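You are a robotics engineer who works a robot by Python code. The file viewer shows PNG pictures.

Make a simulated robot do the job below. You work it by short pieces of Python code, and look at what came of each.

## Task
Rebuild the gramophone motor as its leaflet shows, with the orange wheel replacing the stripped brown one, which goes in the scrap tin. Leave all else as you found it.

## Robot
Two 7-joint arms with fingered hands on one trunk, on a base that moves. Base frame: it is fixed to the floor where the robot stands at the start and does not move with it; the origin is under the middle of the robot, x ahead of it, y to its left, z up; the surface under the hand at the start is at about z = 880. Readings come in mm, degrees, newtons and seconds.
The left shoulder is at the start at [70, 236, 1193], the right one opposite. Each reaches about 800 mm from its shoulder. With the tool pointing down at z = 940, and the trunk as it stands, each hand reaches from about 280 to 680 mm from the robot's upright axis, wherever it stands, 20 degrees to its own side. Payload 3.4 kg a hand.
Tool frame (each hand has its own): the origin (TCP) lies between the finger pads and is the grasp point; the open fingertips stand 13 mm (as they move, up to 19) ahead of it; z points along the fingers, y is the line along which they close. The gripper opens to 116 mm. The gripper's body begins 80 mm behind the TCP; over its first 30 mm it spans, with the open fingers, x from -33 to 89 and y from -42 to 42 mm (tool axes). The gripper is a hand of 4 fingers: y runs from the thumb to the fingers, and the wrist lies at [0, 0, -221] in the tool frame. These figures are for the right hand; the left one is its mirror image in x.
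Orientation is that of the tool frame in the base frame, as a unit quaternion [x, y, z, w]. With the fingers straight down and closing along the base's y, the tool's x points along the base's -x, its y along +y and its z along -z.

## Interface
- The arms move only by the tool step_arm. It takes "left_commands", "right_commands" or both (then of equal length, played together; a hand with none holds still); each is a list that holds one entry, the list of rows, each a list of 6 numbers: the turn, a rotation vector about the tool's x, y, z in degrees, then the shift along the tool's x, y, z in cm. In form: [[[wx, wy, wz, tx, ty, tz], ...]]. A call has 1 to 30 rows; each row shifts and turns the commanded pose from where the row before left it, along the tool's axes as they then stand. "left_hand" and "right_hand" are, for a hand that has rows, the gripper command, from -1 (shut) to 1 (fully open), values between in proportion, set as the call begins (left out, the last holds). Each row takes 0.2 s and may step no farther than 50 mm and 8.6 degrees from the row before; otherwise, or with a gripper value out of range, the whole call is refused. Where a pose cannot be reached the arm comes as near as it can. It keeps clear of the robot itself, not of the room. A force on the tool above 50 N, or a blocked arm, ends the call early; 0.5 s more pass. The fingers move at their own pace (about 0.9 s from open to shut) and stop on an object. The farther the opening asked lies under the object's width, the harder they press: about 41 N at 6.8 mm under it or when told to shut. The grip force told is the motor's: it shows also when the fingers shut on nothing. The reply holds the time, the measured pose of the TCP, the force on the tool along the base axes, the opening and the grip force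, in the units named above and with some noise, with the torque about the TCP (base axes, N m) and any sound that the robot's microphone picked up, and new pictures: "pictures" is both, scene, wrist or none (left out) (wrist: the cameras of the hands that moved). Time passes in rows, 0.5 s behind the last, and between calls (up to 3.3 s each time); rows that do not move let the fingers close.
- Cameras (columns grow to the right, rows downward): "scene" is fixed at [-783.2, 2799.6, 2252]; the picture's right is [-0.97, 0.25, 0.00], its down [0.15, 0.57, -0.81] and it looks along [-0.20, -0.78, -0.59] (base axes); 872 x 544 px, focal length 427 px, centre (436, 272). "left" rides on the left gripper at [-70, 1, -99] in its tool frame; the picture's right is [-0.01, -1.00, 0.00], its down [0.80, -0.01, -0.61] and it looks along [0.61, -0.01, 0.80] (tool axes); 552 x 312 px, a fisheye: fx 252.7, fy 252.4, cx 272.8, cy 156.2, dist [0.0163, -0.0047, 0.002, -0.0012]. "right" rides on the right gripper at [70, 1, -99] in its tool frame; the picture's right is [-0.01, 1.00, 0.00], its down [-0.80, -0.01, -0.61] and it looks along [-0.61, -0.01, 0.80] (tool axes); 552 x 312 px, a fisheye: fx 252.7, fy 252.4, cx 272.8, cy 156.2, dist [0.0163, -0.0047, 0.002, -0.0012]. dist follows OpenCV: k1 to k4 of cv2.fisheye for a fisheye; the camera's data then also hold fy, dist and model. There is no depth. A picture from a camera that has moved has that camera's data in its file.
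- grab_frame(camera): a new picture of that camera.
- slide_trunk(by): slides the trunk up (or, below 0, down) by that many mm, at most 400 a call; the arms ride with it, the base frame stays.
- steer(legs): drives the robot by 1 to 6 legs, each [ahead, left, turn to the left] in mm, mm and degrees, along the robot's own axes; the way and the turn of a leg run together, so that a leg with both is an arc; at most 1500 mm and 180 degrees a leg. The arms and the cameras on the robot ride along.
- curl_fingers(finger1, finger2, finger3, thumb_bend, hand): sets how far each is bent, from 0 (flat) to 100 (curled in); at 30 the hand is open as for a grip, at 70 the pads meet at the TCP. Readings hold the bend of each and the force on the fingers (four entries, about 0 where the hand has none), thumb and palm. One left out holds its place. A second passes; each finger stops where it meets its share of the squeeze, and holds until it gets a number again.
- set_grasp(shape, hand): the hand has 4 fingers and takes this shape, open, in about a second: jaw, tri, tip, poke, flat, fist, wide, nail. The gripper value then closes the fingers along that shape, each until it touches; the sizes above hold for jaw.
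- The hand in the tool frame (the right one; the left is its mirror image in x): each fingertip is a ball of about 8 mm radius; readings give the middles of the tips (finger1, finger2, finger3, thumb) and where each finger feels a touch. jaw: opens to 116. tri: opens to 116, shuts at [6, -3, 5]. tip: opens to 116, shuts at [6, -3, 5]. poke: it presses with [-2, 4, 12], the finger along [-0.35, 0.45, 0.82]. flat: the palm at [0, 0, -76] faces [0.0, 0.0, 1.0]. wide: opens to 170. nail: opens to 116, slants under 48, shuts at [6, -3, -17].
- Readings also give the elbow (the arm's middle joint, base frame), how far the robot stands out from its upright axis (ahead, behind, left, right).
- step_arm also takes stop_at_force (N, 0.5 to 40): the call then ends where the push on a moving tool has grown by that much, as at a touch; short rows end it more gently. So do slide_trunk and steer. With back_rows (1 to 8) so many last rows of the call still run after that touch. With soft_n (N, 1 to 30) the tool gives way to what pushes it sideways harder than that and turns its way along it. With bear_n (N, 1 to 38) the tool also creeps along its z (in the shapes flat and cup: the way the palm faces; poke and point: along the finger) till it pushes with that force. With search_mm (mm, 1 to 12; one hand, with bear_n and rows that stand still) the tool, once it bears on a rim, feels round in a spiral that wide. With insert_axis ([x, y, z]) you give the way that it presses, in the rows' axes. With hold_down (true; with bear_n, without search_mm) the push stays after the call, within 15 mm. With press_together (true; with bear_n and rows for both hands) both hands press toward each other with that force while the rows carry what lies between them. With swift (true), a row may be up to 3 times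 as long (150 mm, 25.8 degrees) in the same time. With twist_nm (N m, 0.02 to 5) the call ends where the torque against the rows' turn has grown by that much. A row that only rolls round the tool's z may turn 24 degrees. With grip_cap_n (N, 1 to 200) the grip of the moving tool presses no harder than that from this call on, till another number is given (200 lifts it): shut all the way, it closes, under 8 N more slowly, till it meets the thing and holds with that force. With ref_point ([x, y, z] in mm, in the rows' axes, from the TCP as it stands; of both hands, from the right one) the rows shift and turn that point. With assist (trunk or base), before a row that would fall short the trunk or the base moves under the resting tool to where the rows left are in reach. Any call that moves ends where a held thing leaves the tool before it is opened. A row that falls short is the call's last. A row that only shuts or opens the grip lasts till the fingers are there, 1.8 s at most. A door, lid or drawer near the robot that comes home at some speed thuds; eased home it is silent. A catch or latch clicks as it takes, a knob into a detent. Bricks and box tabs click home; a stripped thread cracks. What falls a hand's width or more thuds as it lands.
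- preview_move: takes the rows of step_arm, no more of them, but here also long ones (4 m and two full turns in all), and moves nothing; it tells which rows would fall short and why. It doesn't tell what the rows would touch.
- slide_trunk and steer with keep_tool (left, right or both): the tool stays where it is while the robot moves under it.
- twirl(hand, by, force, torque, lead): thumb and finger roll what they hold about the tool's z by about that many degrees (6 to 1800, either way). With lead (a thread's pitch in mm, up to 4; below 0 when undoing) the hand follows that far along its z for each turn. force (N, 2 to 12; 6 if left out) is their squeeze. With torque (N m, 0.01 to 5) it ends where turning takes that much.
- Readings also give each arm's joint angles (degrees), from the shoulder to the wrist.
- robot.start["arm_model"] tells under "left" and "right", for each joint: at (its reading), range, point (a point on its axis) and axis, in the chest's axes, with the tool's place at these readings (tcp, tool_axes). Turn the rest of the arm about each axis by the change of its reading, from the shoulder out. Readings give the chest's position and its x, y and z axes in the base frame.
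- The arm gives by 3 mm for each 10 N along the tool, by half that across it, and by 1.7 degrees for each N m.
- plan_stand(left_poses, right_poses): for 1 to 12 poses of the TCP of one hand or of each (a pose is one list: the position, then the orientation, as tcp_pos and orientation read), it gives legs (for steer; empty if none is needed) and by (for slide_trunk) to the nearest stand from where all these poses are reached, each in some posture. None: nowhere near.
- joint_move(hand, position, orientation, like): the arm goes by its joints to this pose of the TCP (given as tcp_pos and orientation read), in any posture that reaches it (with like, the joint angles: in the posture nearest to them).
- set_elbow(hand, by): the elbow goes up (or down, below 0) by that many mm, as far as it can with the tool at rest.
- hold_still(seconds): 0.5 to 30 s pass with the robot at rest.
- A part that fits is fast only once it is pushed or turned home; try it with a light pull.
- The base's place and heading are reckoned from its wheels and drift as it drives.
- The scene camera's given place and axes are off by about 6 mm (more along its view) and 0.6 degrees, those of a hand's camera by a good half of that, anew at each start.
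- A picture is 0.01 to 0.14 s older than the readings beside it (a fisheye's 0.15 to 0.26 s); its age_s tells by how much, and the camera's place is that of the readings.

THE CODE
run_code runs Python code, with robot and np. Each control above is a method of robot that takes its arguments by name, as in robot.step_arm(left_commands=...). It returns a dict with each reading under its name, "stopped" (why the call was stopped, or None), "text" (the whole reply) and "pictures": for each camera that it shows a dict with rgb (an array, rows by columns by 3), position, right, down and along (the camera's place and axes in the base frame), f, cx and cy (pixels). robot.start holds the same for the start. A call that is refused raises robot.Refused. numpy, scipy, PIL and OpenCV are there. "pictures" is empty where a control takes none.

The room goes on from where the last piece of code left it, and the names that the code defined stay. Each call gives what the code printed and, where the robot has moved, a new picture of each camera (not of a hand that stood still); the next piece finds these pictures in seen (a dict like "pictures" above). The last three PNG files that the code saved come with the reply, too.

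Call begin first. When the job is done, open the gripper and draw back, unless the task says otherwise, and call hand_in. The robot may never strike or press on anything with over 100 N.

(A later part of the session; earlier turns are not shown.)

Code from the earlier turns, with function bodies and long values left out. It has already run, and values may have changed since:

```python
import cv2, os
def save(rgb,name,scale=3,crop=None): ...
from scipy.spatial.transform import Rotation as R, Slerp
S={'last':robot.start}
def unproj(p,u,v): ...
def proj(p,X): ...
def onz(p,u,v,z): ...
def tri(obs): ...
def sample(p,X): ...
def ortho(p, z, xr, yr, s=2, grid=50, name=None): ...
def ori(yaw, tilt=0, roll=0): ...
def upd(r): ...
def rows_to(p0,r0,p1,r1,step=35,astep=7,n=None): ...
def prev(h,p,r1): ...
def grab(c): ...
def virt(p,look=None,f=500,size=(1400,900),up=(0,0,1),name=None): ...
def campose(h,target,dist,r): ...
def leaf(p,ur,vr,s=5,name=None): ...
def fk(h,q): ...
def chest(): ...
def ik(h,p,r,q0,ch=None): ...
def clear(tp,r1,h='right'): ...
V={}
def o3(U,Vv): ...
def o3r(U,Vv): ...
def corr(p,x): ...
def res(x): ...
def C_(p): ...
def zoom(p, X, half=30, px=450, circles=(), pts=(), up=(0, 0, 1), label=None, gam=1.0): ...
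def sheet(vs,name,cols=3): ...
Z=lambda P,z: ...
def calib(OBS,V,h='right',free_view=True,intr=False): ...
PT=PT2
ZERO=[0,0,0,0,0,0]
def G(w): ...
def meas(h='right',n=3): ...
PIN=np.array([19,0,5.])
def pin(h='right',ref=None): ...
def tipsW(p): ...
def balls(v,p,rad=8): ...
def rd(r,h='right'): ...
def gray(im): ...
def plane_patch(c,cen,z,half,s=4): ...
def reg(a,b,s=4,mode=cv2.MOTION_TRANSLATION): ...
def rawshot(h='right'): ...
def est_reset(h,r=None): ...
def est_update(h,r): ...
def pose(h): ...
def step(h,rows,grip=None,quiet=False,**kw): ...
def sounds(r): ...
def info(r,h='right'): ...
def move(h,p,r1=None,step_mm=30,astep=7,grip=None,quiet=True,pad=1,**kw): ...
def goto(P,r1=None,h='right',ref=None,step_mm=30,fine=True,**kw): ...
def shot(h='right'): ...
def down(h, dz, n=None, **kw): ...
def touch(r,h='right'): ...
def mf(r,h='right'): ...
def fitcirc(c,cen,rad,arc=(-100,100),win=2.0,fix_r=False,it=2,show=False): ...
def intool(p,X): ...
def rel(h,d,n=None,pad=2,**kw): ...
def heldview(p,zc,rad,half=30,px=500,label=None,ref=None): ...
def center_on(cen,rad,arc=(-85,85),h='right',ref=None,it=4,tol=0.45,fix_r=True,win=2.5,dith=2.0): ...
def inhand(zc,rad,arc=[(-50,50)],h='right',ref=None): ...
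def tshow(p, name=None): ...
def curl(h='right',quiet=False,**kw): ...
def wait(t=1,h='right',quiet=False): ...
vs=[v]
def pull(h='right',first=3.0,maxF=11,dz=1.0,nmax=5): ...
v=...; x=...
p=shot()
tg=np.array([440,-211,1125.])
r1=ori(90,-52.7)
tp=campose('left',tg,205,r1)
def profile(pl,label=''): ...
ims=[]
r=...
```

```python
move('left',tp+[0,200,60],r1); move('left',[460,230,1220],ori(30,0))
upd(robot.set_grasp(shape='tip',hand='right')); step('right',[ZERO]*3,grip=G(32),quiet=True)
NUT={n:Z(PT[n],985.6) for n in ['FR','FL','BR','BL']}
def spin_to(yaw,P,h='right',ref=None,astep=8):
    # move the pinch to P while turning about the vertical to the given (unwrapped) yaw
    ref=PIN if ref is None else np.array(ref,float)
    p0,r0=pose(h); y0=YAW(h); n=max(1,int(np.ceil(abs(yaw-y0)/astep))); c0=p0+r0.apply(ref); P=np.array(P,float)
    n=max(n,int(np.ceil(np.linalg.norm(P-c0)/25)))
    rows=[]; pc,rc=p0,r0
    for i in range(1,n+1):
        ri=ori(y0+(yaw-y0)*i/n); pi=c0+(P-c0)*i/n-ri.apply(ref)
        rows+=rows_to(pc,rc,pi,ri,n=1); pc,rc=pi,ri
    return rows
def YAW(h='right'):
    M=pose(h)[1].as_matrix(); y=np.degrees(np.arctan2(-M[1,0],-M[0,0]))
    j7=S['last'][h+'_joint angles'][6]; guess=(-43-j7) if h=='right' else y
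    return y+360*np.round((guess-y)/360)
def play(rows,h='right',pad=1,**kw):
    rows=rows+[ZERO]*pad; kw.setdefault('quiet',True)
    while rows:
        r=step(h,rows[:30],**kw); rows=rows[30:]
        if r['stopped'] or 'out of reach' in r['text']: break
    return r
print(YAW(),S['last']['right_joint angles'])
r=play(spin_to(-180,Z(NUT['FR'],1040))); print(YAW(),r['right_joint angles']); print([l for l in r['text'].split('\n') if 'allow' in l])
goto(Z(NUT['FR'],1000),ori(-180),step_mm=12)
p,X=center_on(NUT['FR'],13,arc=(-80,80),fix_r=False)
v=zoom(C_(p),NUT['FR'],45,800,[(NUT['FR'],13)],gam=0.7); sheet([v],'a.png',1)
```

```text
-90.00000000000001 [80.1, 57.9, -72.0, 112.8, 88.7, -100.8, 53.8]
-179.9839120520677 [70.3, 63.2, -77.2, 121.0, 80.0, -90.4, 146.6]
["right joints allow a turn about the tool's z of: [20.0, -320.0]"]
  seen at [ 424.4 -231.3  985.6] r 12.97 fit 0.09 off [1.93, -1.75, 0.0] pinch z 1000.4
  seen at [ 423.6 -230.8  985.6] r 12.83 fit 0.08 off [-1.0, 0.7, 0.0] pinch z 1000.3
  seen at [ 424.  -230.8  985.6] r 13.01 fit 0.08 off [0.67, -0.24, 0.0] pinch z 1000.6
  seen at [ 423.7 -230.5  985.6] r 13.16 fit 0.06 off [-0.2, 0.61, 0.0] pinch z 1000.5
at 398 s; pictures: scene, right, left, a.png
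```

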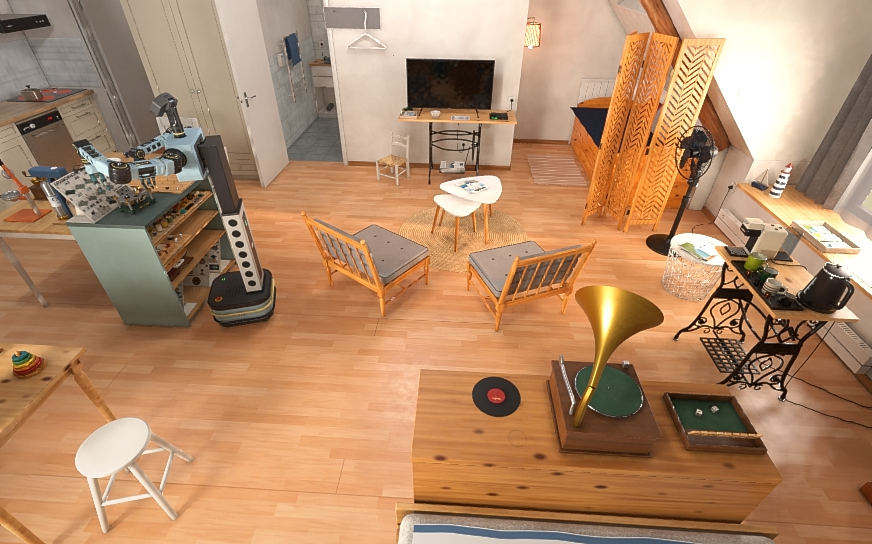

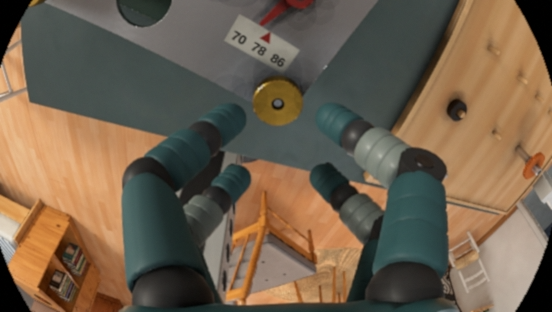

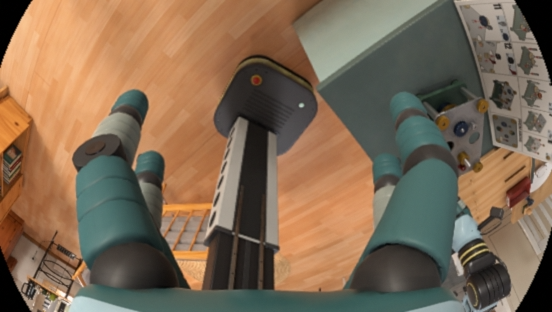

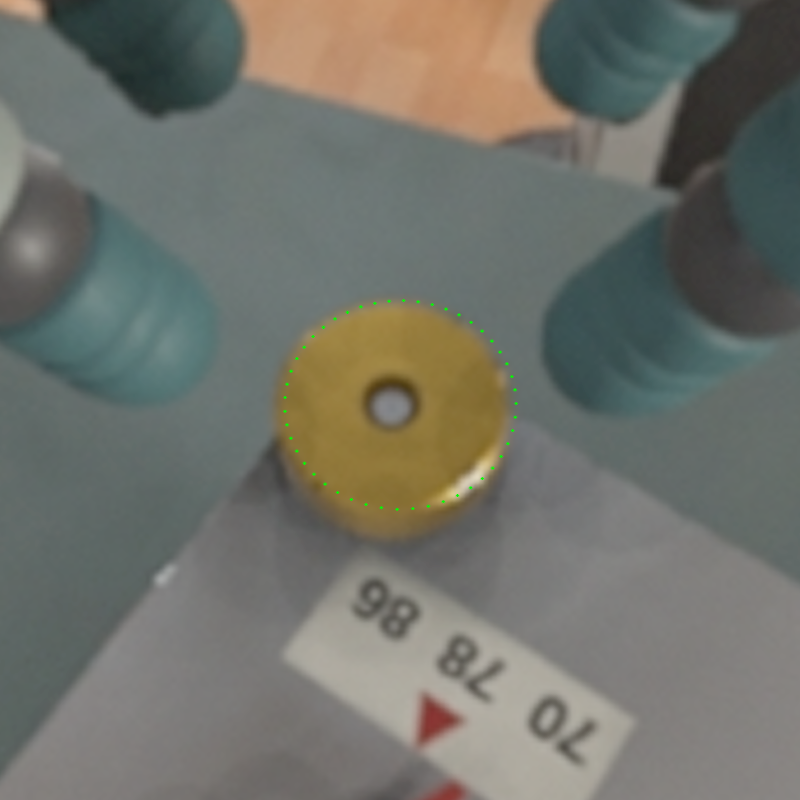

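```python
def center_on(cen,rad,arc=(-85,85),h='right',ref=None,it=3,tol=0.5,fix_r=True,win=2.5,gain=0.8):
    ref=(PIN*[1 if h=='right' else -1,1,1]) if ref is None else np.array(ref,float)
    for k in range(it):
        p=shot(h); X,rr,e=fitcirc(C_(p),cen,rad,arc,win=win,fix_r=fix_r); d=X-(p['tcp']+p['rot'].apply(ref)); d[2]=0
        print('  seen at',X,'r',rr,'fit',e,'off',np.round(d,2).tolist(),'pinch z %.1f'%(p['tcp']+p['rot'].apply(ref))[2])
        assert np.linalg.norm(d)<4
        if np.linalg.norm(d)<tol or k==it-1: break
        rel(h,d*gain,n=1,pad=1)
    return p,X
NUT['FR']=np.array([423.7,-230.4,985.6])
r=down('right',18.5,n=8,stop_at_force=2)
p,X=center_on(NUT['FR'],13,arc=(-60,60))
r=step('right',[ZERO]*5,grip=-1,grip_cap_n=10); print(r['right_touch'])
def Mz(r,h='right'):
    # torque about the pinch axis
    q=R.from_quat(r[h+'_orientation']); d=q.apply(PIN)/1000; return (np.array(r[h+'_moment'])-np.cross(d,mf(r,h)))[2]
P_=pin()
for k in range(6):
    r=play(spin_to(YAW()+5,P_,astep=2.5),pad=2); print('%.0f'%YAW(),mf(r),'Mz %.2f'%Mz(r),r['right_finger forces'],r['right_touch'])
    if abs(Mz(r))>0.4 or np.linalg.norm(mf(r))>8: break
p,v,x=inhand(4,13); sheet([v],'a.png',1)
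```

```text
r t 400.0 pos [404.9, -230.4, 986.6] yaw -179.8 F [0.13, -0.09, -0.44] M [-0.03, -0.01, -0.01] w 32.6 gf 0.1 ff [0.0, 0.0, 0.0, 0.1, 0.0, 0.0] stop None
  seen at [ 424.  -230.5  985.6] r 13.0 fit 0.05 off [0.16, 0.22, 0.0] pinch z 981.5
r t 402.6 pos [404.9, -230.3, 986.8] yaw -179.8 F [0.09, -0.09, -0.08] M [-0.02, -0.06, 0.0] w 15.9 gf 8.4 ff [0.5, 0.0, 0.1, 0.0, 0.3, 0.1] stop None
[[17.6, 12.4, 4.5], None, None, [19.0, -13.5, 3.6]]
-175 [0.4 0.1 0.2] Mz -0.06 [9.2, 0.0, 0.2, 0.1, 8.9, 0.0] [[17.4, 11.4, 3.7], None, None, [19.1, -14.3, 4.9]]
-170 [-0.5  0.4 -0.3] Mz -0.03 [8.8, 0.0, 0.0, 0.0, 9.4, 0.0] [[18.1, 12.1, 4.1], None, None, [19.2, -14.9, 3.8]]
-165 [-0.9  0.5 -0.1] Mz -0.03 [8.7, 0.0, 0.0, 0.0, 9.4, 0.1] [[16.9, 11.5, 4.2], None, None, [19.5, -14.2, 3.7]]
-160 [-0.8 -0.   0.1] Mz 0.01 [8.9, 0.0, 0.1, 0.0, 9.0, 0.0] [[18.4, 12.2, 3.9], None, None, [19.6, -14.3, 4.5]]
-155 [-1.   0.5 -0.1] Mz -0.04 [8.7, 0.1, 0.0, 0.0, 9.4, 0.0] [[18.2, 11.9, 4.1], None, None, [19.1, -14.0, 4.1]]
-150 [-1.8  0.5 -0. ] Mz -0.00 [8.8, 0.0, 0.0, 0.0, 9.5, 0.0] [[18.3, 11.0, 4.3], None, None, [19.0, -14.1, 4.0]]
  in hand [18.9 -0.6  1. ] 0.06 touch [[17.3, 12.4, 3.9], [19.1, -14.3, 3.9]] F [-1.19, -0.19, 0.11] ff [8.9, 0.0, 0.0, 0.1, 9.5, 0.0]
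at 409 s; pictures: scene, right, a.png
```

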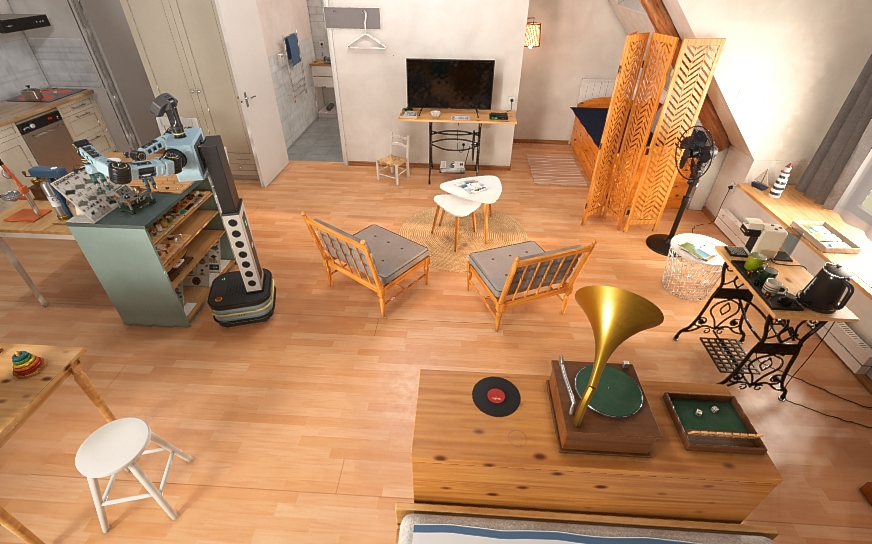

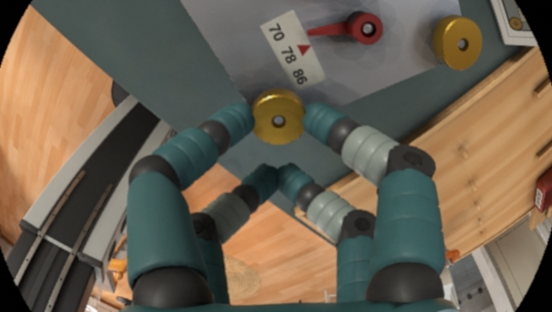

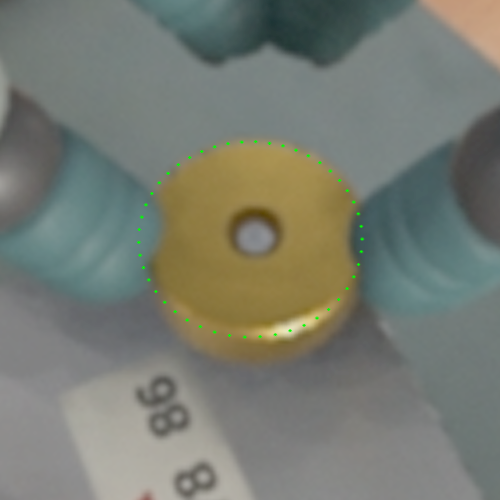

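```python
for k in range(6):
    r=play(spin_to(YAW()+15,P_,astep=5),pad=2); print('%.0f'%YAW(),mf(r),'Mz %.2f'%Mz(r),r['right_finger forces'],r['right_touch'])
    if abs(Mz(r))>0.4 or np.linalg.norm(mf(r))>8: break
p,v,x=inhand(4,13); vs=[v]
for k in range(4):
    r=rel('right',[0,0,0.7],n=1); print(mf(r))
    if mf(r)[2]<-3: break
p,v,x=inhand(4,13); vs.append(v); sheet(vs,'a.png',2)
```

```text
-135 [0.1 0.3 0. ] Mz -0.04 [9.3, 0.0, 0.0, 0.0, 9.1, 0.1] [[18.4, 11.9, 4.6], None, None, [18.9, -14.8, 3.9]]
-120 [-0.5  0.7  0.3] Mz -0.00 [8.7, 0.1, 0.1, 0.0, 9.7, 0.0] [[18.5, 10.5, 4.8], None, None, [19.4, -13.8, 4.4]]
-105 [-0.2  2.1  0. ] Mz -0.01 [8.8, 0.1, 0.0, 0.0, 9.5, 0.0] [[17.7, 11.6, 4.4], None, None, [18.5, -14.5, 3.9]]
-90 [-1.   1.5  0.5] Mz -0.01 [8.6, 0.1, 0.1, 0.0, 10.0, 0.0] [[18.2, 11.2, 3.7], None, None, [18.6, -14.0, 3.8]]
-75 [-1.1  2.9  0.1] Mz -0.07 [8.8, 0.1, 0.0, 0.0, 9.2, 0.1] [[18.1, 11.0, 3.6], None, None, [18.9, -14.3, 3.6]]
-60 [-0.8  3.1  0.2] Mz -0.04 [9.3, 0.0, 0.0, 0.1, 9.1, 0.0] [[18.1, 12.2, 4.4], None, None, [18.7, -14.2, 3.0]]
  in hand [20.2 -0.3  1. ] 0.08 touch [[17.7, 12.0, 5.1], [19.5, -13.8, 4.9]] F [-1.3, 3.24, 0.62] ff [9.3, 0.0, 0.1, 0.1, 9.0, 0.0]
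[-0.7  2.5 -0.1]
[-1.6  3.   0.1]
[-0.7  2.6 -1.3]
[-0.8  2.9 -2.2]
  in hand [21.3 -0.2  1. ] 0.07 touch [[18.5, 12.2, 5.0], [19.3, -12.3, 4.2]] F [-0.29, 2.48, -2.68] ff [9.4, 0.0, 0.0, 0.0, 8.0, 0.0]
at 423 s; pictures: scene, right, a.png
```

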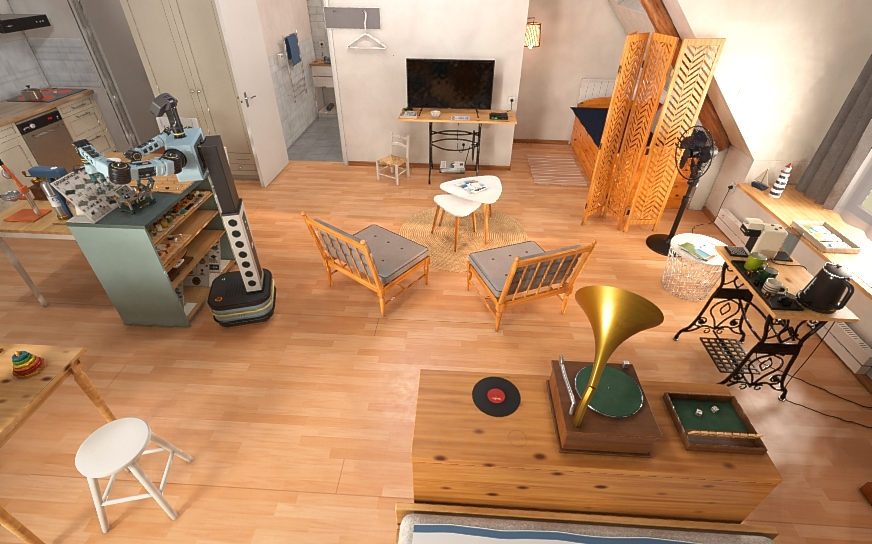

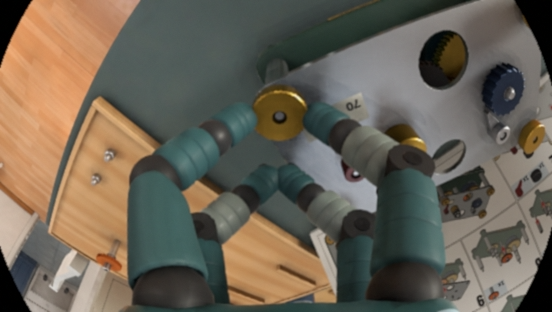

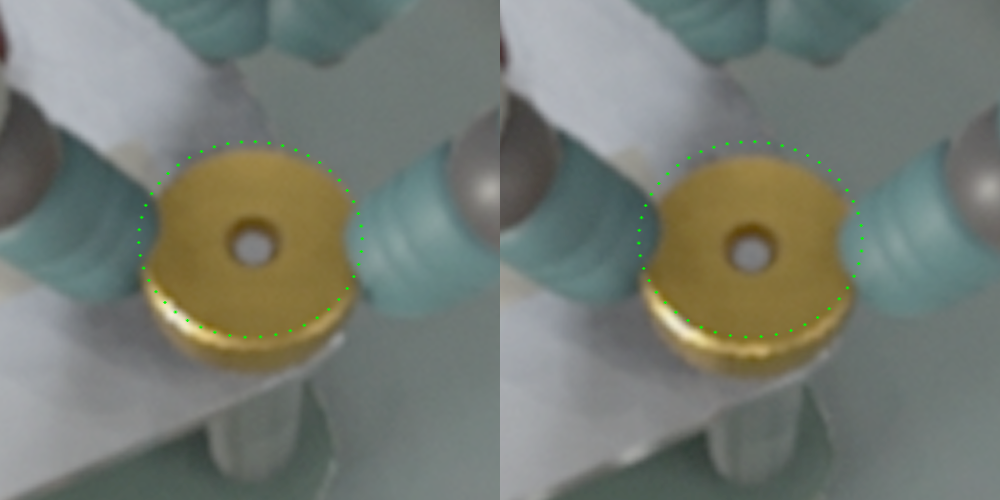

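```python
def holeview(p,X,label=None,half=9,px=360):
    return zoom(C_(p),X,half,px,gam=0.8,label=label)
step('right',[ZERO]*2,grip=G(31),quiet=True)
P_=Z(NUT['FR'],981.5)+[-0.1,0.3,0]
goto(P_,ori(-60))
p=shot(); X,rr,e=fitcirc(C_(p),NUT['FR'],13,(-60,60),fix_r=True); print(X); vs=[holeview(p,X,'120')]
def stroke(P_,y0,y1,cap=9,dz=0.0,opening=31,verbose=True,seg=2):
    r=play(spin_to(y0,P_,astep=8.3),pad=1)
    if r['stopped'] or 'out of reach' in r['text']: raise RuntimeError('spin back')
    r=step('right',[ZERO]*4,grip=-1,grip_cap_n=cap,quiet=True)
    for k in range(seg):
        r=play(spin_to(y0+(y1-y0)*(k+1)/seg,P_+[0,0,dz*(k+1)/seg],astep=6),pad=2)
        if verbose: print('  %.0f'%YAW(),mf(r),'Mz %.2f'%Mz(r),r['right_finger forces'])
    return r
tot=120
for k in range(2):
    stroke(P_,-200,-60); tot+=140
    step('right',[ZERO]*2,grip=G(31),quiet=True)
    p=shot(); X,rr,e=fitcirc(C_(p),NUT['FR'],13,(-60,60),fix_r=True); print(X); vs.append(holeview(p,X,str(tot)))
sheet(vs,'a.png',3)
```

```text
[ 423.2 -228.6  985.6]
  -130 [-0.   2.5  0.1] Mz -0.02 [7.1, 0.1, 0.1, 0.0, 8.7, 0.0]
  -60 [-2.6  1.1  0.5] Mz -0.06 [6.9, 0.1, 0.1, 0.1, 9.0, 0.1]
[ 424.  -229.6  985.6]
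  -130 [ 0.7  0.  -0.2] Mz 0.00 [3.2, 0.0, 0.0, 0.0, 3.7, 0.0]
  -60 [-0.2  0.8  0.2] Mz -0.03 [3.7, 0.0, 0.0, 0.0, 3.6, 0.1]
[ 424.1 -230.2  985.6]
at 453 s; pictures: scene, right, a.png
```

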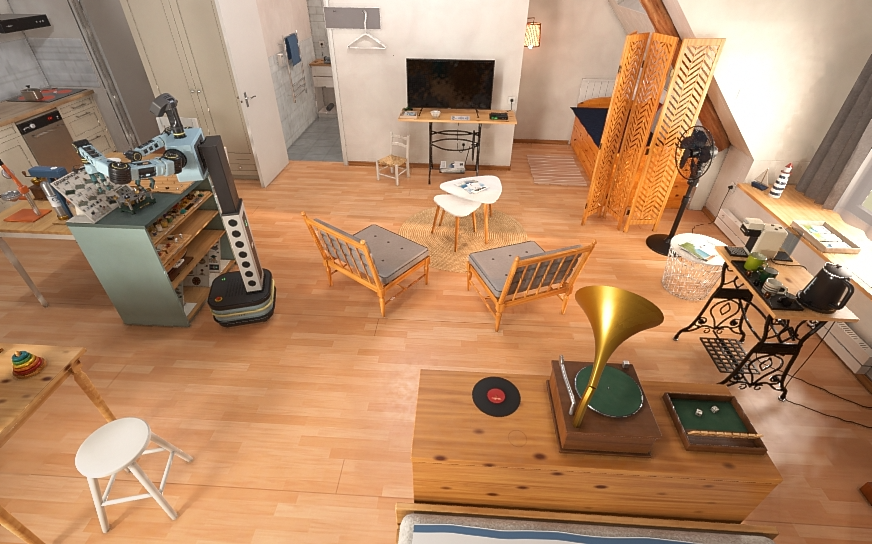

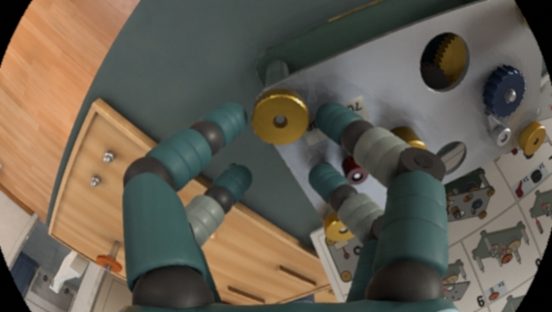

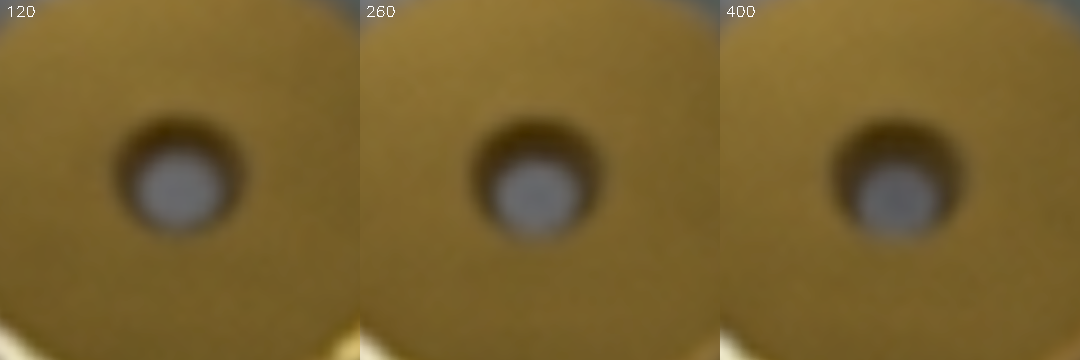

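```python
LEAD=1.75
def unscrew(n,P0_,tot,y0,y1,nmax=6,views=None,cap=9):
    for k in range(nmax):
        rise=LEAD*tot/360; P_=P0_+[0,0,max(0,rise-0.8)]; dz=LEAD*(y1-y0)/360
        r=stroke(P_,y0,y1,cap=cap,dz=dz,verbose=False); tot+=y1-y0; F0=mf(r)
        r=rel('right',[0,0,2.6],n=1,pad=2); F1=mf(r)
        print(n,'turned',tot,'F',F0,'pull',F1,'ff',r['right_finger forces'][0],r['right_finger forces'][4])
        if F1[2]>-1.0:
            r=rel('right',[0,0,1.5],n=1,pad=2); F1=mf(r); print('   more',F1)
            if F1[2]>-1.0: return tot,True
        step('right',[ZERO]*2,grip=G(31),quiet=True)
        goto(P_+[0,0,dz],ori(y1),fine=False)
        if views is not None:
            p=shot(); X,rr,e=fitcirc(C_(p),Z(P0_,985.6+LEAD*tot/360),13,(-60,60),fix_r=True); print('    ',X); views.append(holeview(p,X,str(tot)))
    return tot,False
vs=[]
tot,free=unscrew('FR',Z(NUT['FR'],981.5),400,-200,-60,nmax=6,views=vs)
if free: vs.append(cv2.resize(inhand(4,13)[1]['im'],(360,360)))
sheet(vs,'a.png',3)
```

```text
FR turned 540 F [-1.9  0.9  0.3] pull [-1.7  1.8 -3.3] ff 8.1 8.4
     [ 423.5 -229.4  988.2]
FR turned 680 F [-2.8  0.7  0.1] pull [-3.3  0.9 -3. ] ff 7.1 9.4
     [ 423.6 -229.3  988.9]
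FR turned 820 F [-2.   0.1  0.1] pull [-3.3  0.6 -2.7] ff 6.5 9.0
     [ 423.2 -229.3  989.6]
FR turned 960 F [-1.5 -0.7 -2.8] pull [-1.8 -0.2 -6.5] ff 7.0 8.3
     [ 422.7 -228.6  990.3]
FR turned 1100 F [-3.  -1.8 -0.1] pull [-2.2 -0.9 -2.6] ff 6.3 8.6
     [ 422.4 -228.7  990.9]
FR turned 1240 F [-0.9 -2.1 -0.3] pull [-1.3 -1.4 -3.7] ff 6.6 8.8
     [ 423.2 -229.1  991.6]
at 547 s; pictures: scene, right, a.png
```

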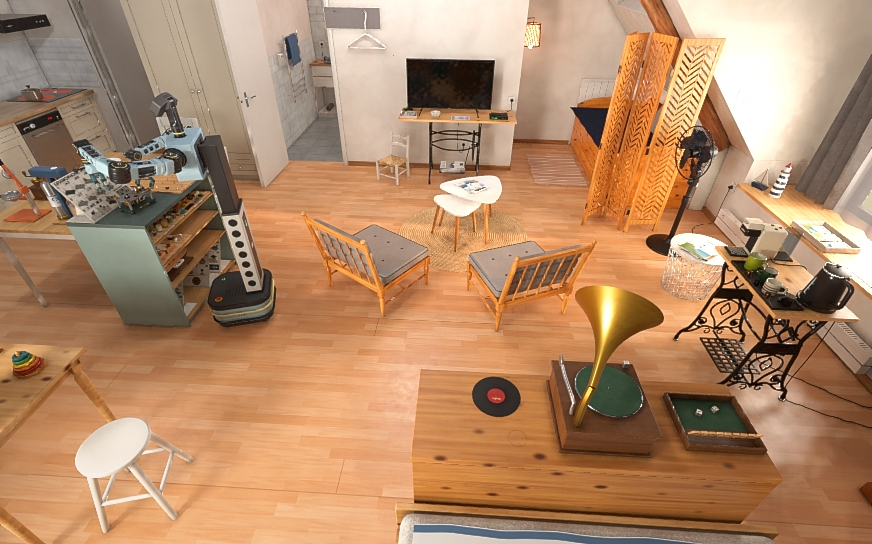

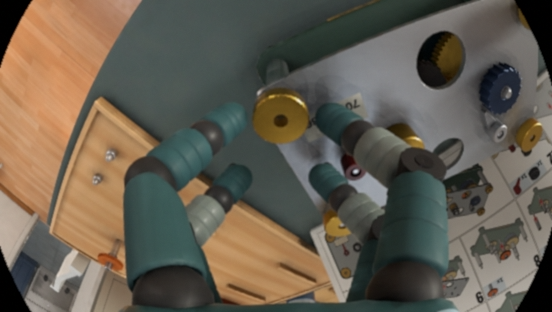

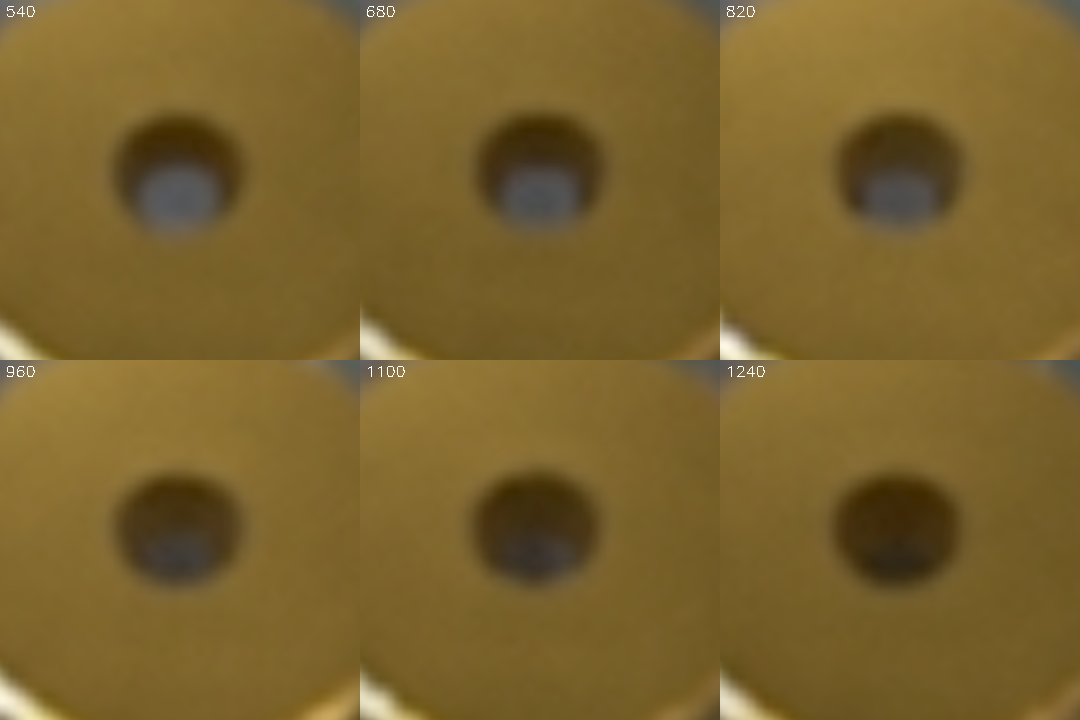

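```python
LEAD=1.55; vs=[]
tot,free=unscrew('FR',np.array([423.3,-230.1,981.5]),tot,-200,-60,nmax=7,views=vs)
if free: vs.append(cv2.resize(inhand(4,13)[1]['im'],(360,360)))
sheet(vs,'a.png',3)
```

```text
FR turned 1380 F [-2.1 -3.2  1.4] pull [-1.8 -2.3 -2.5] ff 7.5 10.0
     [ 422.7 -228.2  991.5]
FR turned 1520 F [ 0.4 -1.2  0.7] pull [-0.2 -0.5 -0.2] ff 4.3 4.3
   more [ 0.1 -0.  -0.7]
  in hand [18.7  1.4  1. ] 0.08 touch [[18.5, 13.2, 3.6], [19.1, -12.0, 5.2]] F [0.04, -0.2, -0.72] ff [4.2, 0.1, 0.0, 0.0, 4.2, 0.0]
at 576 s; pictures: scene, right, a.png
```

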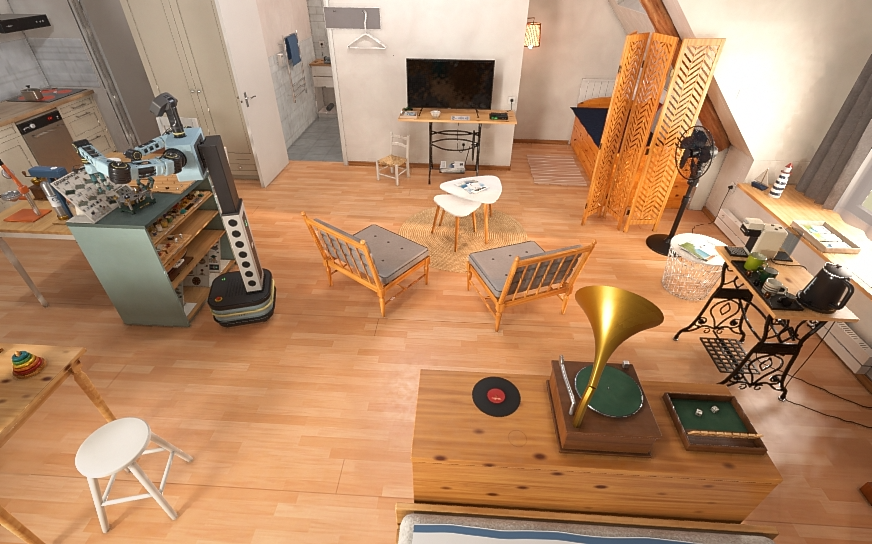

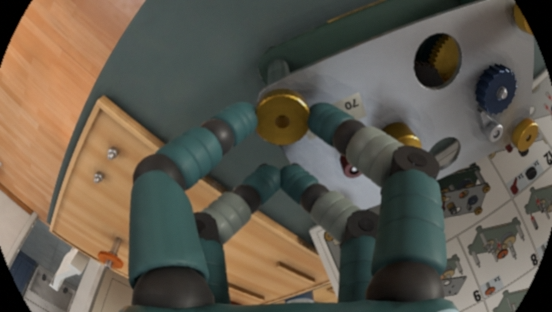

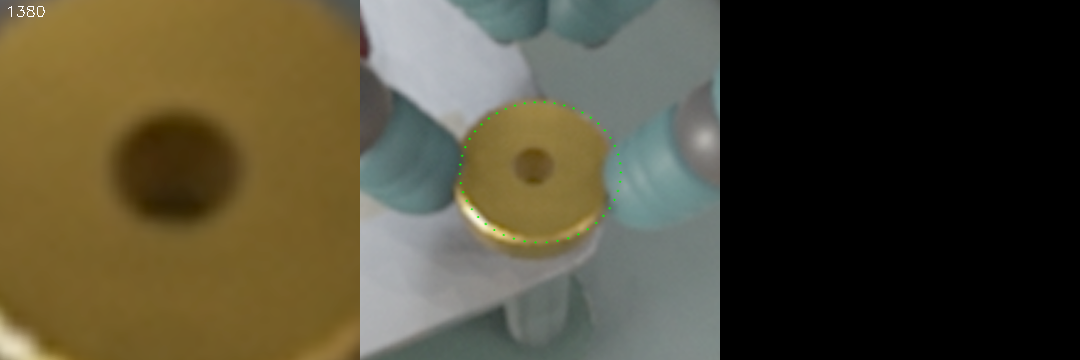

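```python
CA=np.array([np.cos(np.radians(-18)),np.sin(np.radians(-18)),0]); CB=np.array([-CA[1],CA[0],0])
def AB(a,b,z=0): return a*CA+b*CB+[0,0,z]
step('right',[ZERO],grip_cap_n=4,quiet=True)
for k in range(2):
    r=rel('right',[0,0,4],n=2); print(mf(r))
p,v,x=inhand(4,13); vs=[v]
rel('right',[0,0,25],n=3,pad=0)
PARK={}
def park(name,spot,yaw=-18,zc=4,rad=13,hover=915,opening=32,via=True):
    if via:
        play(spin_to(yaw,[400,-340,1025]),pad=0)
    goto(Z(spot,985),ori(yaw),step_mm=25,fine=False,pad=0)
    goto(Z(spot,hover),ori(yaw),step_mm=15)
    p,v,x=inhand(zc,rad)
    r=down('right',hover-894,n=int((hover-894)/1.5),stop_at_force=1.8,quiet=True); print('touch at',pin())
    step('right',[ZERO]*3,grip=G(opening),quiet=True)
    z0=pin()[2]; rel('right',[0,0,18],n=3)
    p=shot(); X,rr,e=fitcirc(C_(p),Z(spot,z0+zc),rad,(-80,80),win=3.5); print(name,'parked',X,rr,e); PARK[name]=X
    v2=zoom(C_(p),X,35,500,[(X,rad)],gam=0.8); rel('right',[0,0,60],n=3,pad=0)
    return [v,v2]
vs+=park('n1',AB(415,-540)); sheet(vs,'a.png',3)
```

```text
[ 0.5 -0.3 -0.4]
[-0.3 -0.1 -0.1]
  in hand [19.   1.2  1. ] 0.04 touch [[17.8, 12.8, 5.1], [18.4, -11.7, 5.1]] F [0.03, -0.24, -0.25] ff [2.8, 0.0, 0.1, 0.0, 2.9, 0.0]
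  in hand [19.1  1.1  1. ] 0.07 touch [[19.1, 13.6, 4.0], [19.4, -12.1, 5.3]] F [0.13, -0.05, -0.71] ff [2.8, 0.0, 0.0, 0.1, 2.8, 0.0]
r t 592.2 pos [245.8, -646.6, 903.4] yaw -18.2 F [-1.0, -0.4, 0.7] M [-0.02, 0.04, -0.02] w 13.7 gf 2.4 ff [2.6, 0.0, 0.1, 0.1, 3.4, 0.0] stop stopped in row 13 (right hand): the force on the tool changed by as much as was asked; the commanded pose now lies on the row's line, as far along as the tool got
   ! stopped in row 13 (right hand): the force on the tool changed by as much as was asked; the commanded pose now lies on the row's line, as far along as the tool got
touch at [ 227.7 -640.6  898.5]
n1 parked [ 228.7 -639.7  902.5] 12.69 0.04
at 596 s; pictures: scene, right, a.png
```

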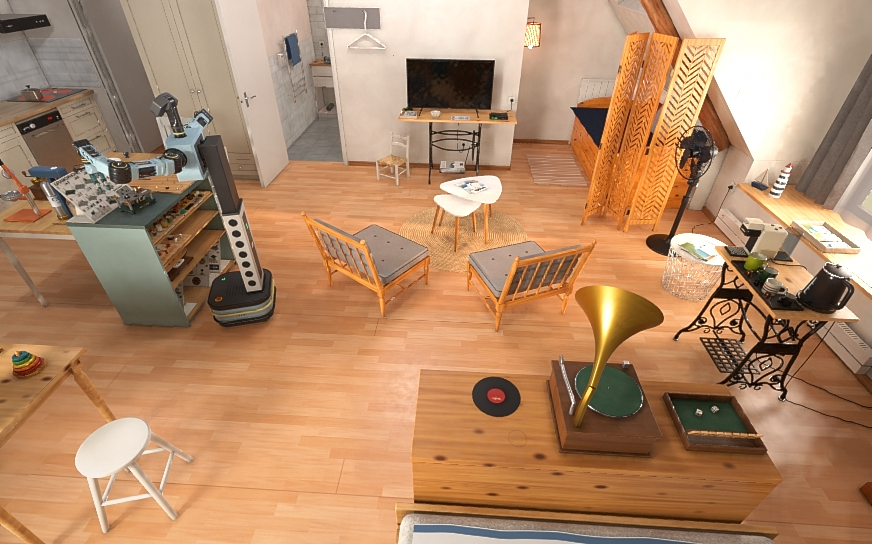

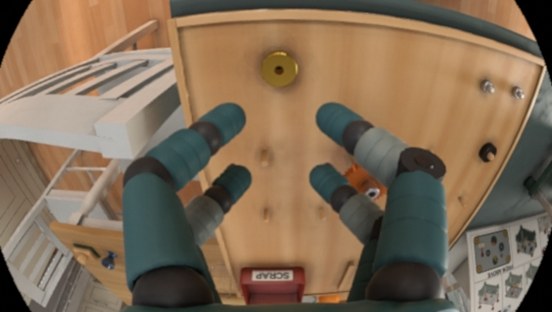

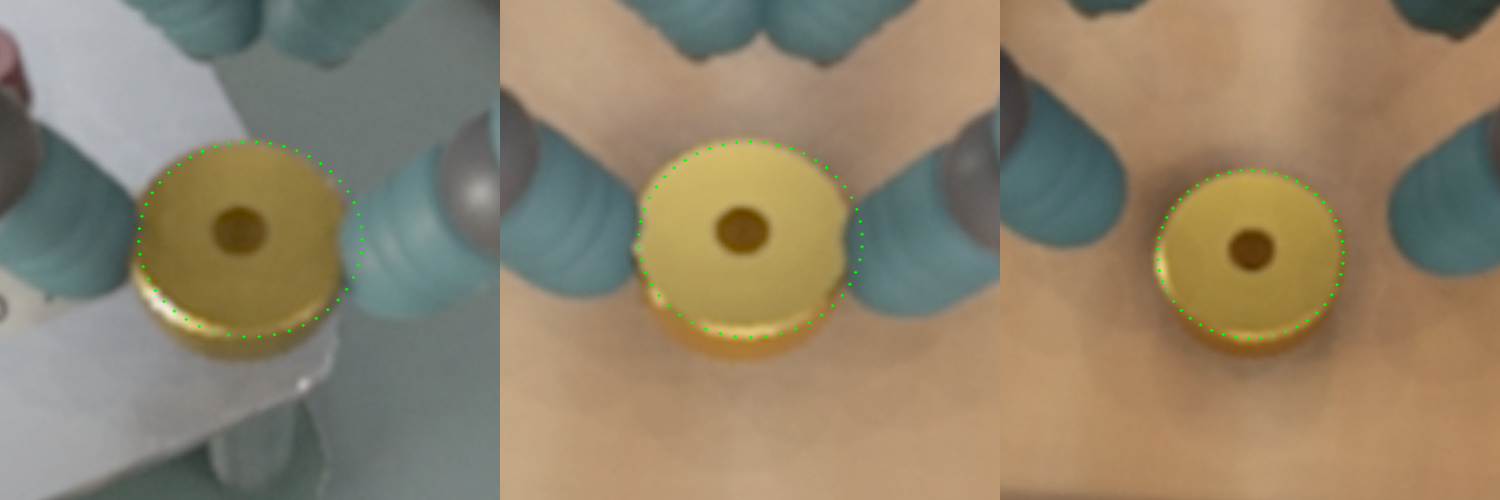

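```python
def stroke(P_,y0,y1,cap=9,dz=0.0,verbose=False,seg=None,**kw):
    r=play(spin_to(y0,P_,astep=8.3),pad=1)
    if r['stopped'] or 'out of reach' in r['text']: raise RuntimeError('spin back')
    if max(r['right_finger forces'])>1.0: raise RuntimeError('fingers touch while open')
    r=step('right',[ZERO]*4,grip=-1,grip_cap_n=cap,quiet=True)
    seg=seg or int(np.ceil(abs(y1-y0)/62)); off=np.zeros(3); Fm=0
    for k in range(seg):
        r=play(spin_to(y0+(y1-y0)*(k+1)/seg,P_+off+[0,0,dz*(k+1)/seg],astep=6),pad=2,**kw); F=mf(r); Fm=max(Fm,np.linalg.norm(F))
        if verbose: print('  %.0f'%YAW(),F,'Mz %.2f'%Mz(r),r['right_finger forces'])
        if r['stopped'] or 'out of reach' in r['text']: break
        if np.linalg.norm(F)>9 or max(r['right_finger forces'][1:3])>1.5: info(r); raise RuntimeError('force')
        off[:2]+=0.12*F[:2]*(np.linalg.norm(F[:2])>1)
    r['Fmax']=Fm
    return r
def approach_nut(n,y0,ymid):
    play(spin_to(ymid,Z(NUT[n],1035)),pad=0)
    goto(Z(NUT[n],1012),ori(ymid),step_mm=12)
    Xs=[]
    for y in (ymid,y0):
        play(spin_to(y,Z(NUT[n],1012)),pad=1)
        p=shot(); X,rr,e=fitcirc(C_(p),NUT[n],13,(-80,80),win=2.5,fix_r=True); Xs.append(X); print(y,X,e,S['last']['right_joint angles'])
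    NUT[n]=np.mean(Xs,0)
    goto(Z(NUT[n],996),ori(y0),step_mm=8)
    r=down('right',14.5,n=7,stop_at_force=2,quiet=True)
    if r['stopped']: raise RuntimeError('blocked')
    return center_on(NUT[n],13,arc=(-60,60))
goto([400,-380,1035],ori(-18),fine=False,pad=0)
p,X=approach_nut('BR',-178,-60)
LEAD=1.5; vs=[]
tot,free=unscrew('BR',Z(NUT['BR'],981.5),0,-178,58,nmax=8,views=vs)
if free: vs.append(cv2.resize(inhand(4,13)[1]['im'],(360,360)))
sheet(vs,'a.png',4)
```

```text
-60 [ 505.1 -281.6  985.6] 0.09 [66.1, 54.1, -71.2, 89.8, 76.2, -88.8, 3.3]
-178 [ 504.8 -282.6  985.6] 0.09 [60.0, 56.0, -65.2, 98.2, 73.9, -91.6, 126.3]
  seen at [ 504.9 -282.1  985.6] r 13.0 fit 0.07 off [-0.09, -1.16, 0.0] pinch z 981.0
  seen at [ 504.9 -282.2  985.6] r 13.0 fit 0.1 off [-0.08, -0.22, 0.0] pinch z 981.9
BR turned 236 F [-3.2  1.8  1.4] pull [-3.1  2.1 -2.3] ff 9.1 5.6
     [ 504.  -282.1  986.6]
BR turned 472 F [-2.7  2.  -0.1] pull [-2.1  1.8 -5.3] ff 8.2 5.8
     [ 503.6 -282.5  987.6]
BR turned 708 F [-0.   3.  -0.2] pull [-0.6  3.1 -3.1] ff 8.2 6.3
     [ 503.9 -282.3  988.6]
BR turned 944 F [-0.9  1.4  0.2] pull [-1.4  2.8 -2. ] ff 8.8 6.8
     [ 504.3 -281.7  989.5]
BR turned 1180 F [-2.7  3.7 -1.6] pull [-3.   3.1 -4.7] ff 9.6 5.4
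     [ 503.7 -282.7  990.5]
BR turned 1416 F [-0.1  4.3  0.4] pull [-0.6  5.  -3.4] ff 9.0 5.8
     [ 502.8 -282.8  991.5]
BR turned 1652 F [-1.2  1.2  0.3] pull [-0.7  1.1 -0.4] ff 8.2 7.6
   more [-1.4  0.9 -1. ]
     [ 503.3 -283.5  992.5]
BR turned 1888 F [0.7 6.7 0.7] pull [-0.6  7.4 -0.6] ff 7.8 2.8
   more [-0.6  4.5  5.3]
  in hand [18.9 -2.8  1. ] 0.34 touch [[18.4, 12.7, 11.5], [20.3, -11.5, 10.1]] F [-1.46, 3.96, 5.38] ff [11.6, 0.0, 0.0, 0.1, 3.6, 0.0]
at 793 s; pictures: scene, right, a.png
```

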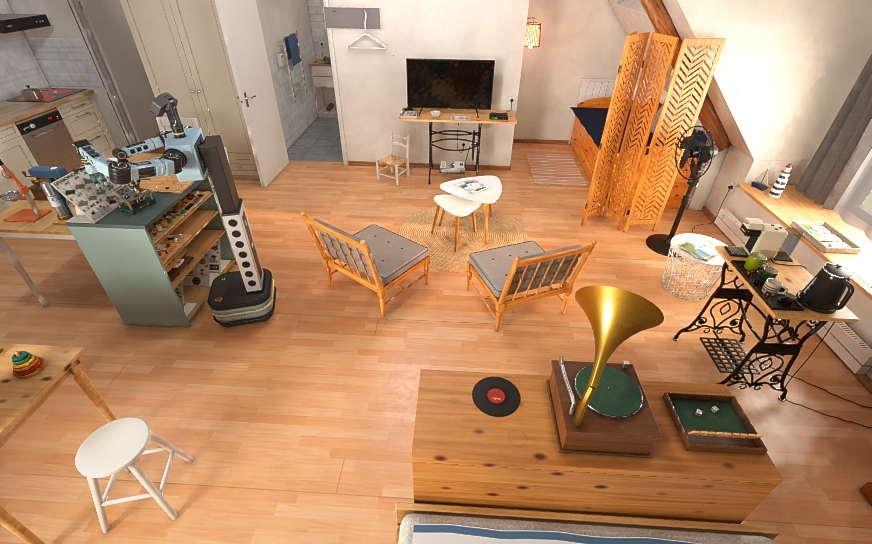

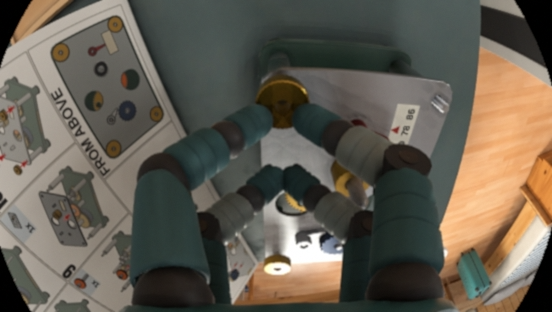

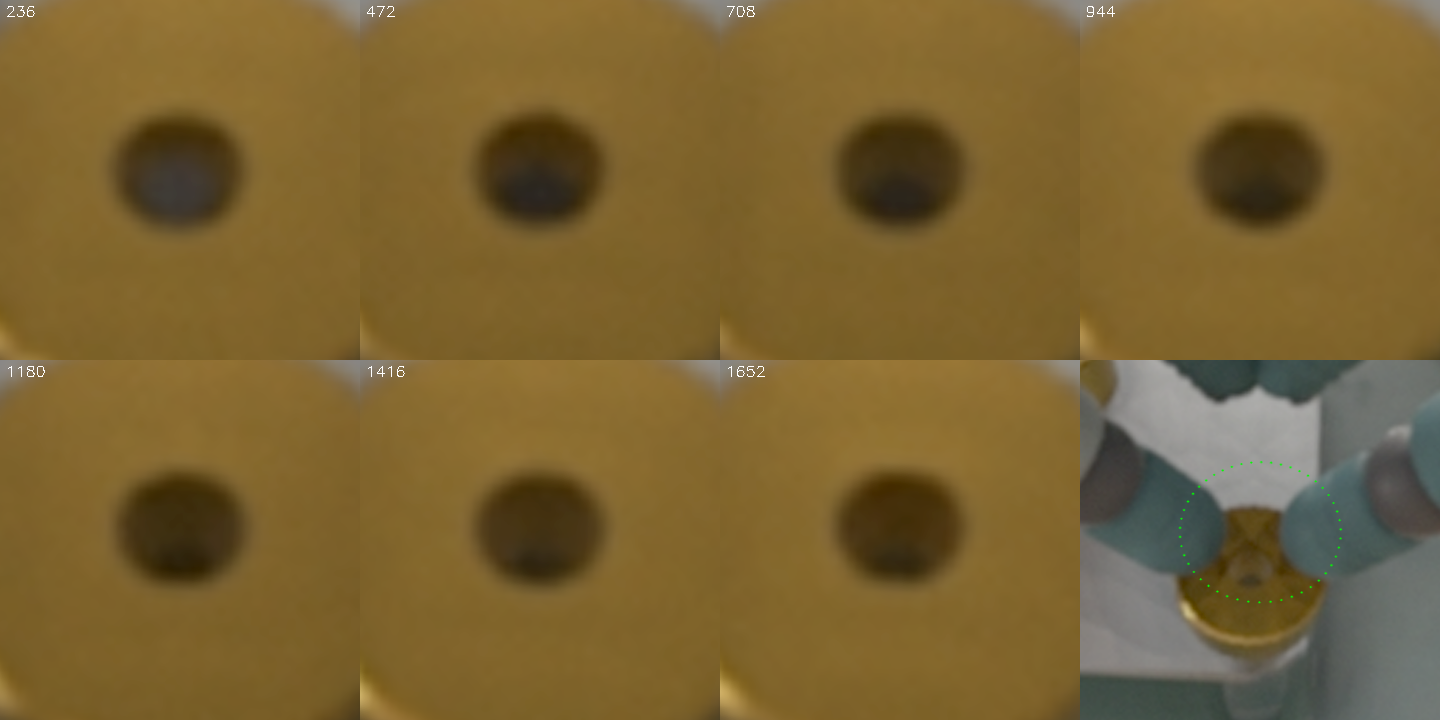

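```python
r=rel('right',[0,0,6],n=2); info(r)
step('right',[ZERO]*3,grip=G(31),quiet=True)
rel('right',[0,0,8],n=2)
est_reset('right')
vs=[]
for y in (58,-30,-120):
    play(spin_to(y,Z(NUT['BR'],1012)),pad=1); p=shot(); c=C_(p)
    print(y,'nut',fitcirc(c,Z(NUT['BR'],991),13,(-80,80),win=2.5),'EST-raw',pose('right')[0]-p['raw']['tcp'])
    vs.append(zoom(c,Z(NUT['BR'],985),30,480,[(Z(NUT['BR'],991),13)],gam=0.7)); V['br%d'%y]=p
    if y==-30: print(reg(plane_patch(C_(V[10]),(462,-206),972.5,9),plane_patch(c,(462,-206),972.5,9)))
sheet(vs,'a.png',3)
```

```text
r t 794.0 pos [518.3, -267.5, 1001.7] yaw 57.7 F [-2.3, 2.41, -1.84] M [-0.02, 0.02, -0.01] w 7.1 gf 9.3 ff [0.0, 0.0, 0.0, 0.0, 0.0, 0.1] stop stopped in row 4 (right hand): the held thing left the tool; the commanded pose is now the measured one
   ! stopped in row 4 (right hand): the held thing left the tool; the commanded pose is now the measured one
r t 794.0 pos [518.3, -267.5, 1001.7] yaw 57.7 F [-2.3, 2.41, -1.84] M [-0.02, 0.02, -0.01] w 7.1 gf 9.3 ff [0.0, 0.0, 0.0, 0.0, 0.0, 0.1] stop stopped in row 4 (right hand): the held thing left the tool; the commanded pose is now the measured one
   ! stopped in row 4 (right hand): the held thing left the tool; the commanded pose is now the measured one
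58 nut (array([ 502.7, -282.1,  991. ]), 12.85, 0.06) EST-raw [ 0.3 -0.7 -0.2]
-30 nut (array([ 504.2, -281.1,  991. ]), 12.45, 0.07) EST-raw [-0.3  0.9  0. ]
Traceback (most recent call last):
  File "code54", line 11, in <module>
    if y==-30: print(reg(plane_patch(C_(V[10]),(462,-206),972.5,9),plane_patch(c,(462,-206),972.5,9)))
                     ~~~^^^^^^^^^^^^^^^^^^^^^^^^^^^^^^^^^^^^^^^^^^^^^^^^^^^^^^^^^^^^^^^^^^^^^^^^^^^^^
  File "code19", line 7, in reg
    cc,W=cv2.findTransformECC(gray(a),gray(b),W,mode,(3,200,1e-6))
         ~~~~~~~~~~~~~~~~~~~~^^^^^^^^^^^^^^^^^^^^^^^^^^^^^^^^^^^^^
cv2.error: OpenCV(4.12.0) /io/opencv/modules/video/src/ecc.cpp:574: error: (-7:Iterations do not converge) NaN encountered. in function 'findTransformECC'
at 801 s; pictures: scene, right
```

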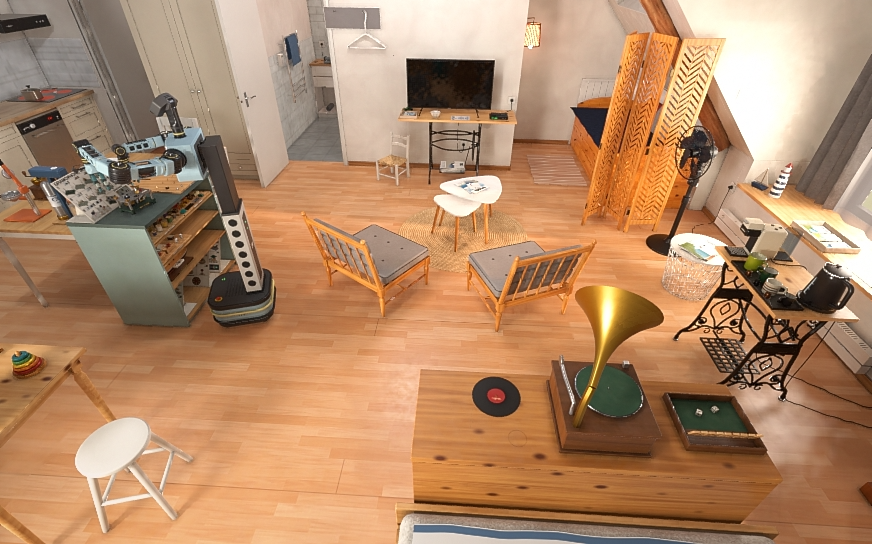

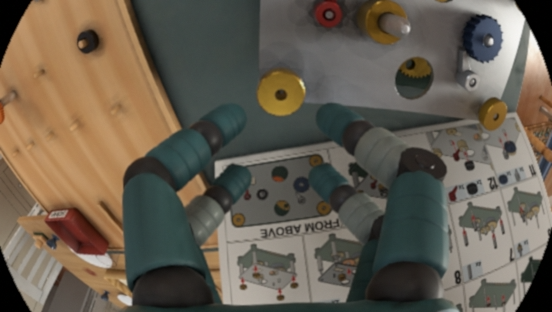

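```python
def multi(ps,cen,rad,arc=(-80,80),win=2.5,fix_r=True):
    cen=np.array(cen,float)
    for it in range(3):
        A=np.zeros((3,3)); b=np.zeros(3); out=[]
        for p in ps:
            c=C_(p); X,rr,e=fitcirc(c,cen,rad,arc,win=win,fix_r=fix_r); d=X-c['position']; d/=np.linalg.norm(d)
            M=np.eye(3)-np.outer(d,d); A+=M; b+=M@X; out.append((np.round(X[:2],1).tolist(),rr,e))
        cen=np.linalg.solve(A,b)
    print('multi',cen,out); return cen
play(spin_to(-150,Z(NUT['BR'],1012)),pad=1); V['br-150']=shot()
X=multi([V['br58'],V['br-30'],V['br-150']],Z(NUT['BR'],990),13)
X2=multi([V['br58'],V['br-30'],V['br-150']],Z(NUT['BR'],990),3.2,arc=(0,356),win=1.2,fix_r=False)
sheet([zoom(C_(V[k]),X,25,480,[(X,13)],gam=0.7) for k in ['br58','br-30','br-150']],'a.png',3)
```

```text
multi [ 504.1 -281.7  989.1] [([503.1, -281.4], 13.0, 0.06), ([504.5, -281.2], 13.0, 0.11), ([504.7, -282.5], 13.0, 0.11)]
multi [ 504.1 -281.6  990.1] [([503.3, -281.3], 3.22, 0.04), ([504.4, -281.2], 3.2, 0.04), ([504.6, -282.3], 3.25, 0.04)]
at 805 s; pictures: scene, right, a.png
```

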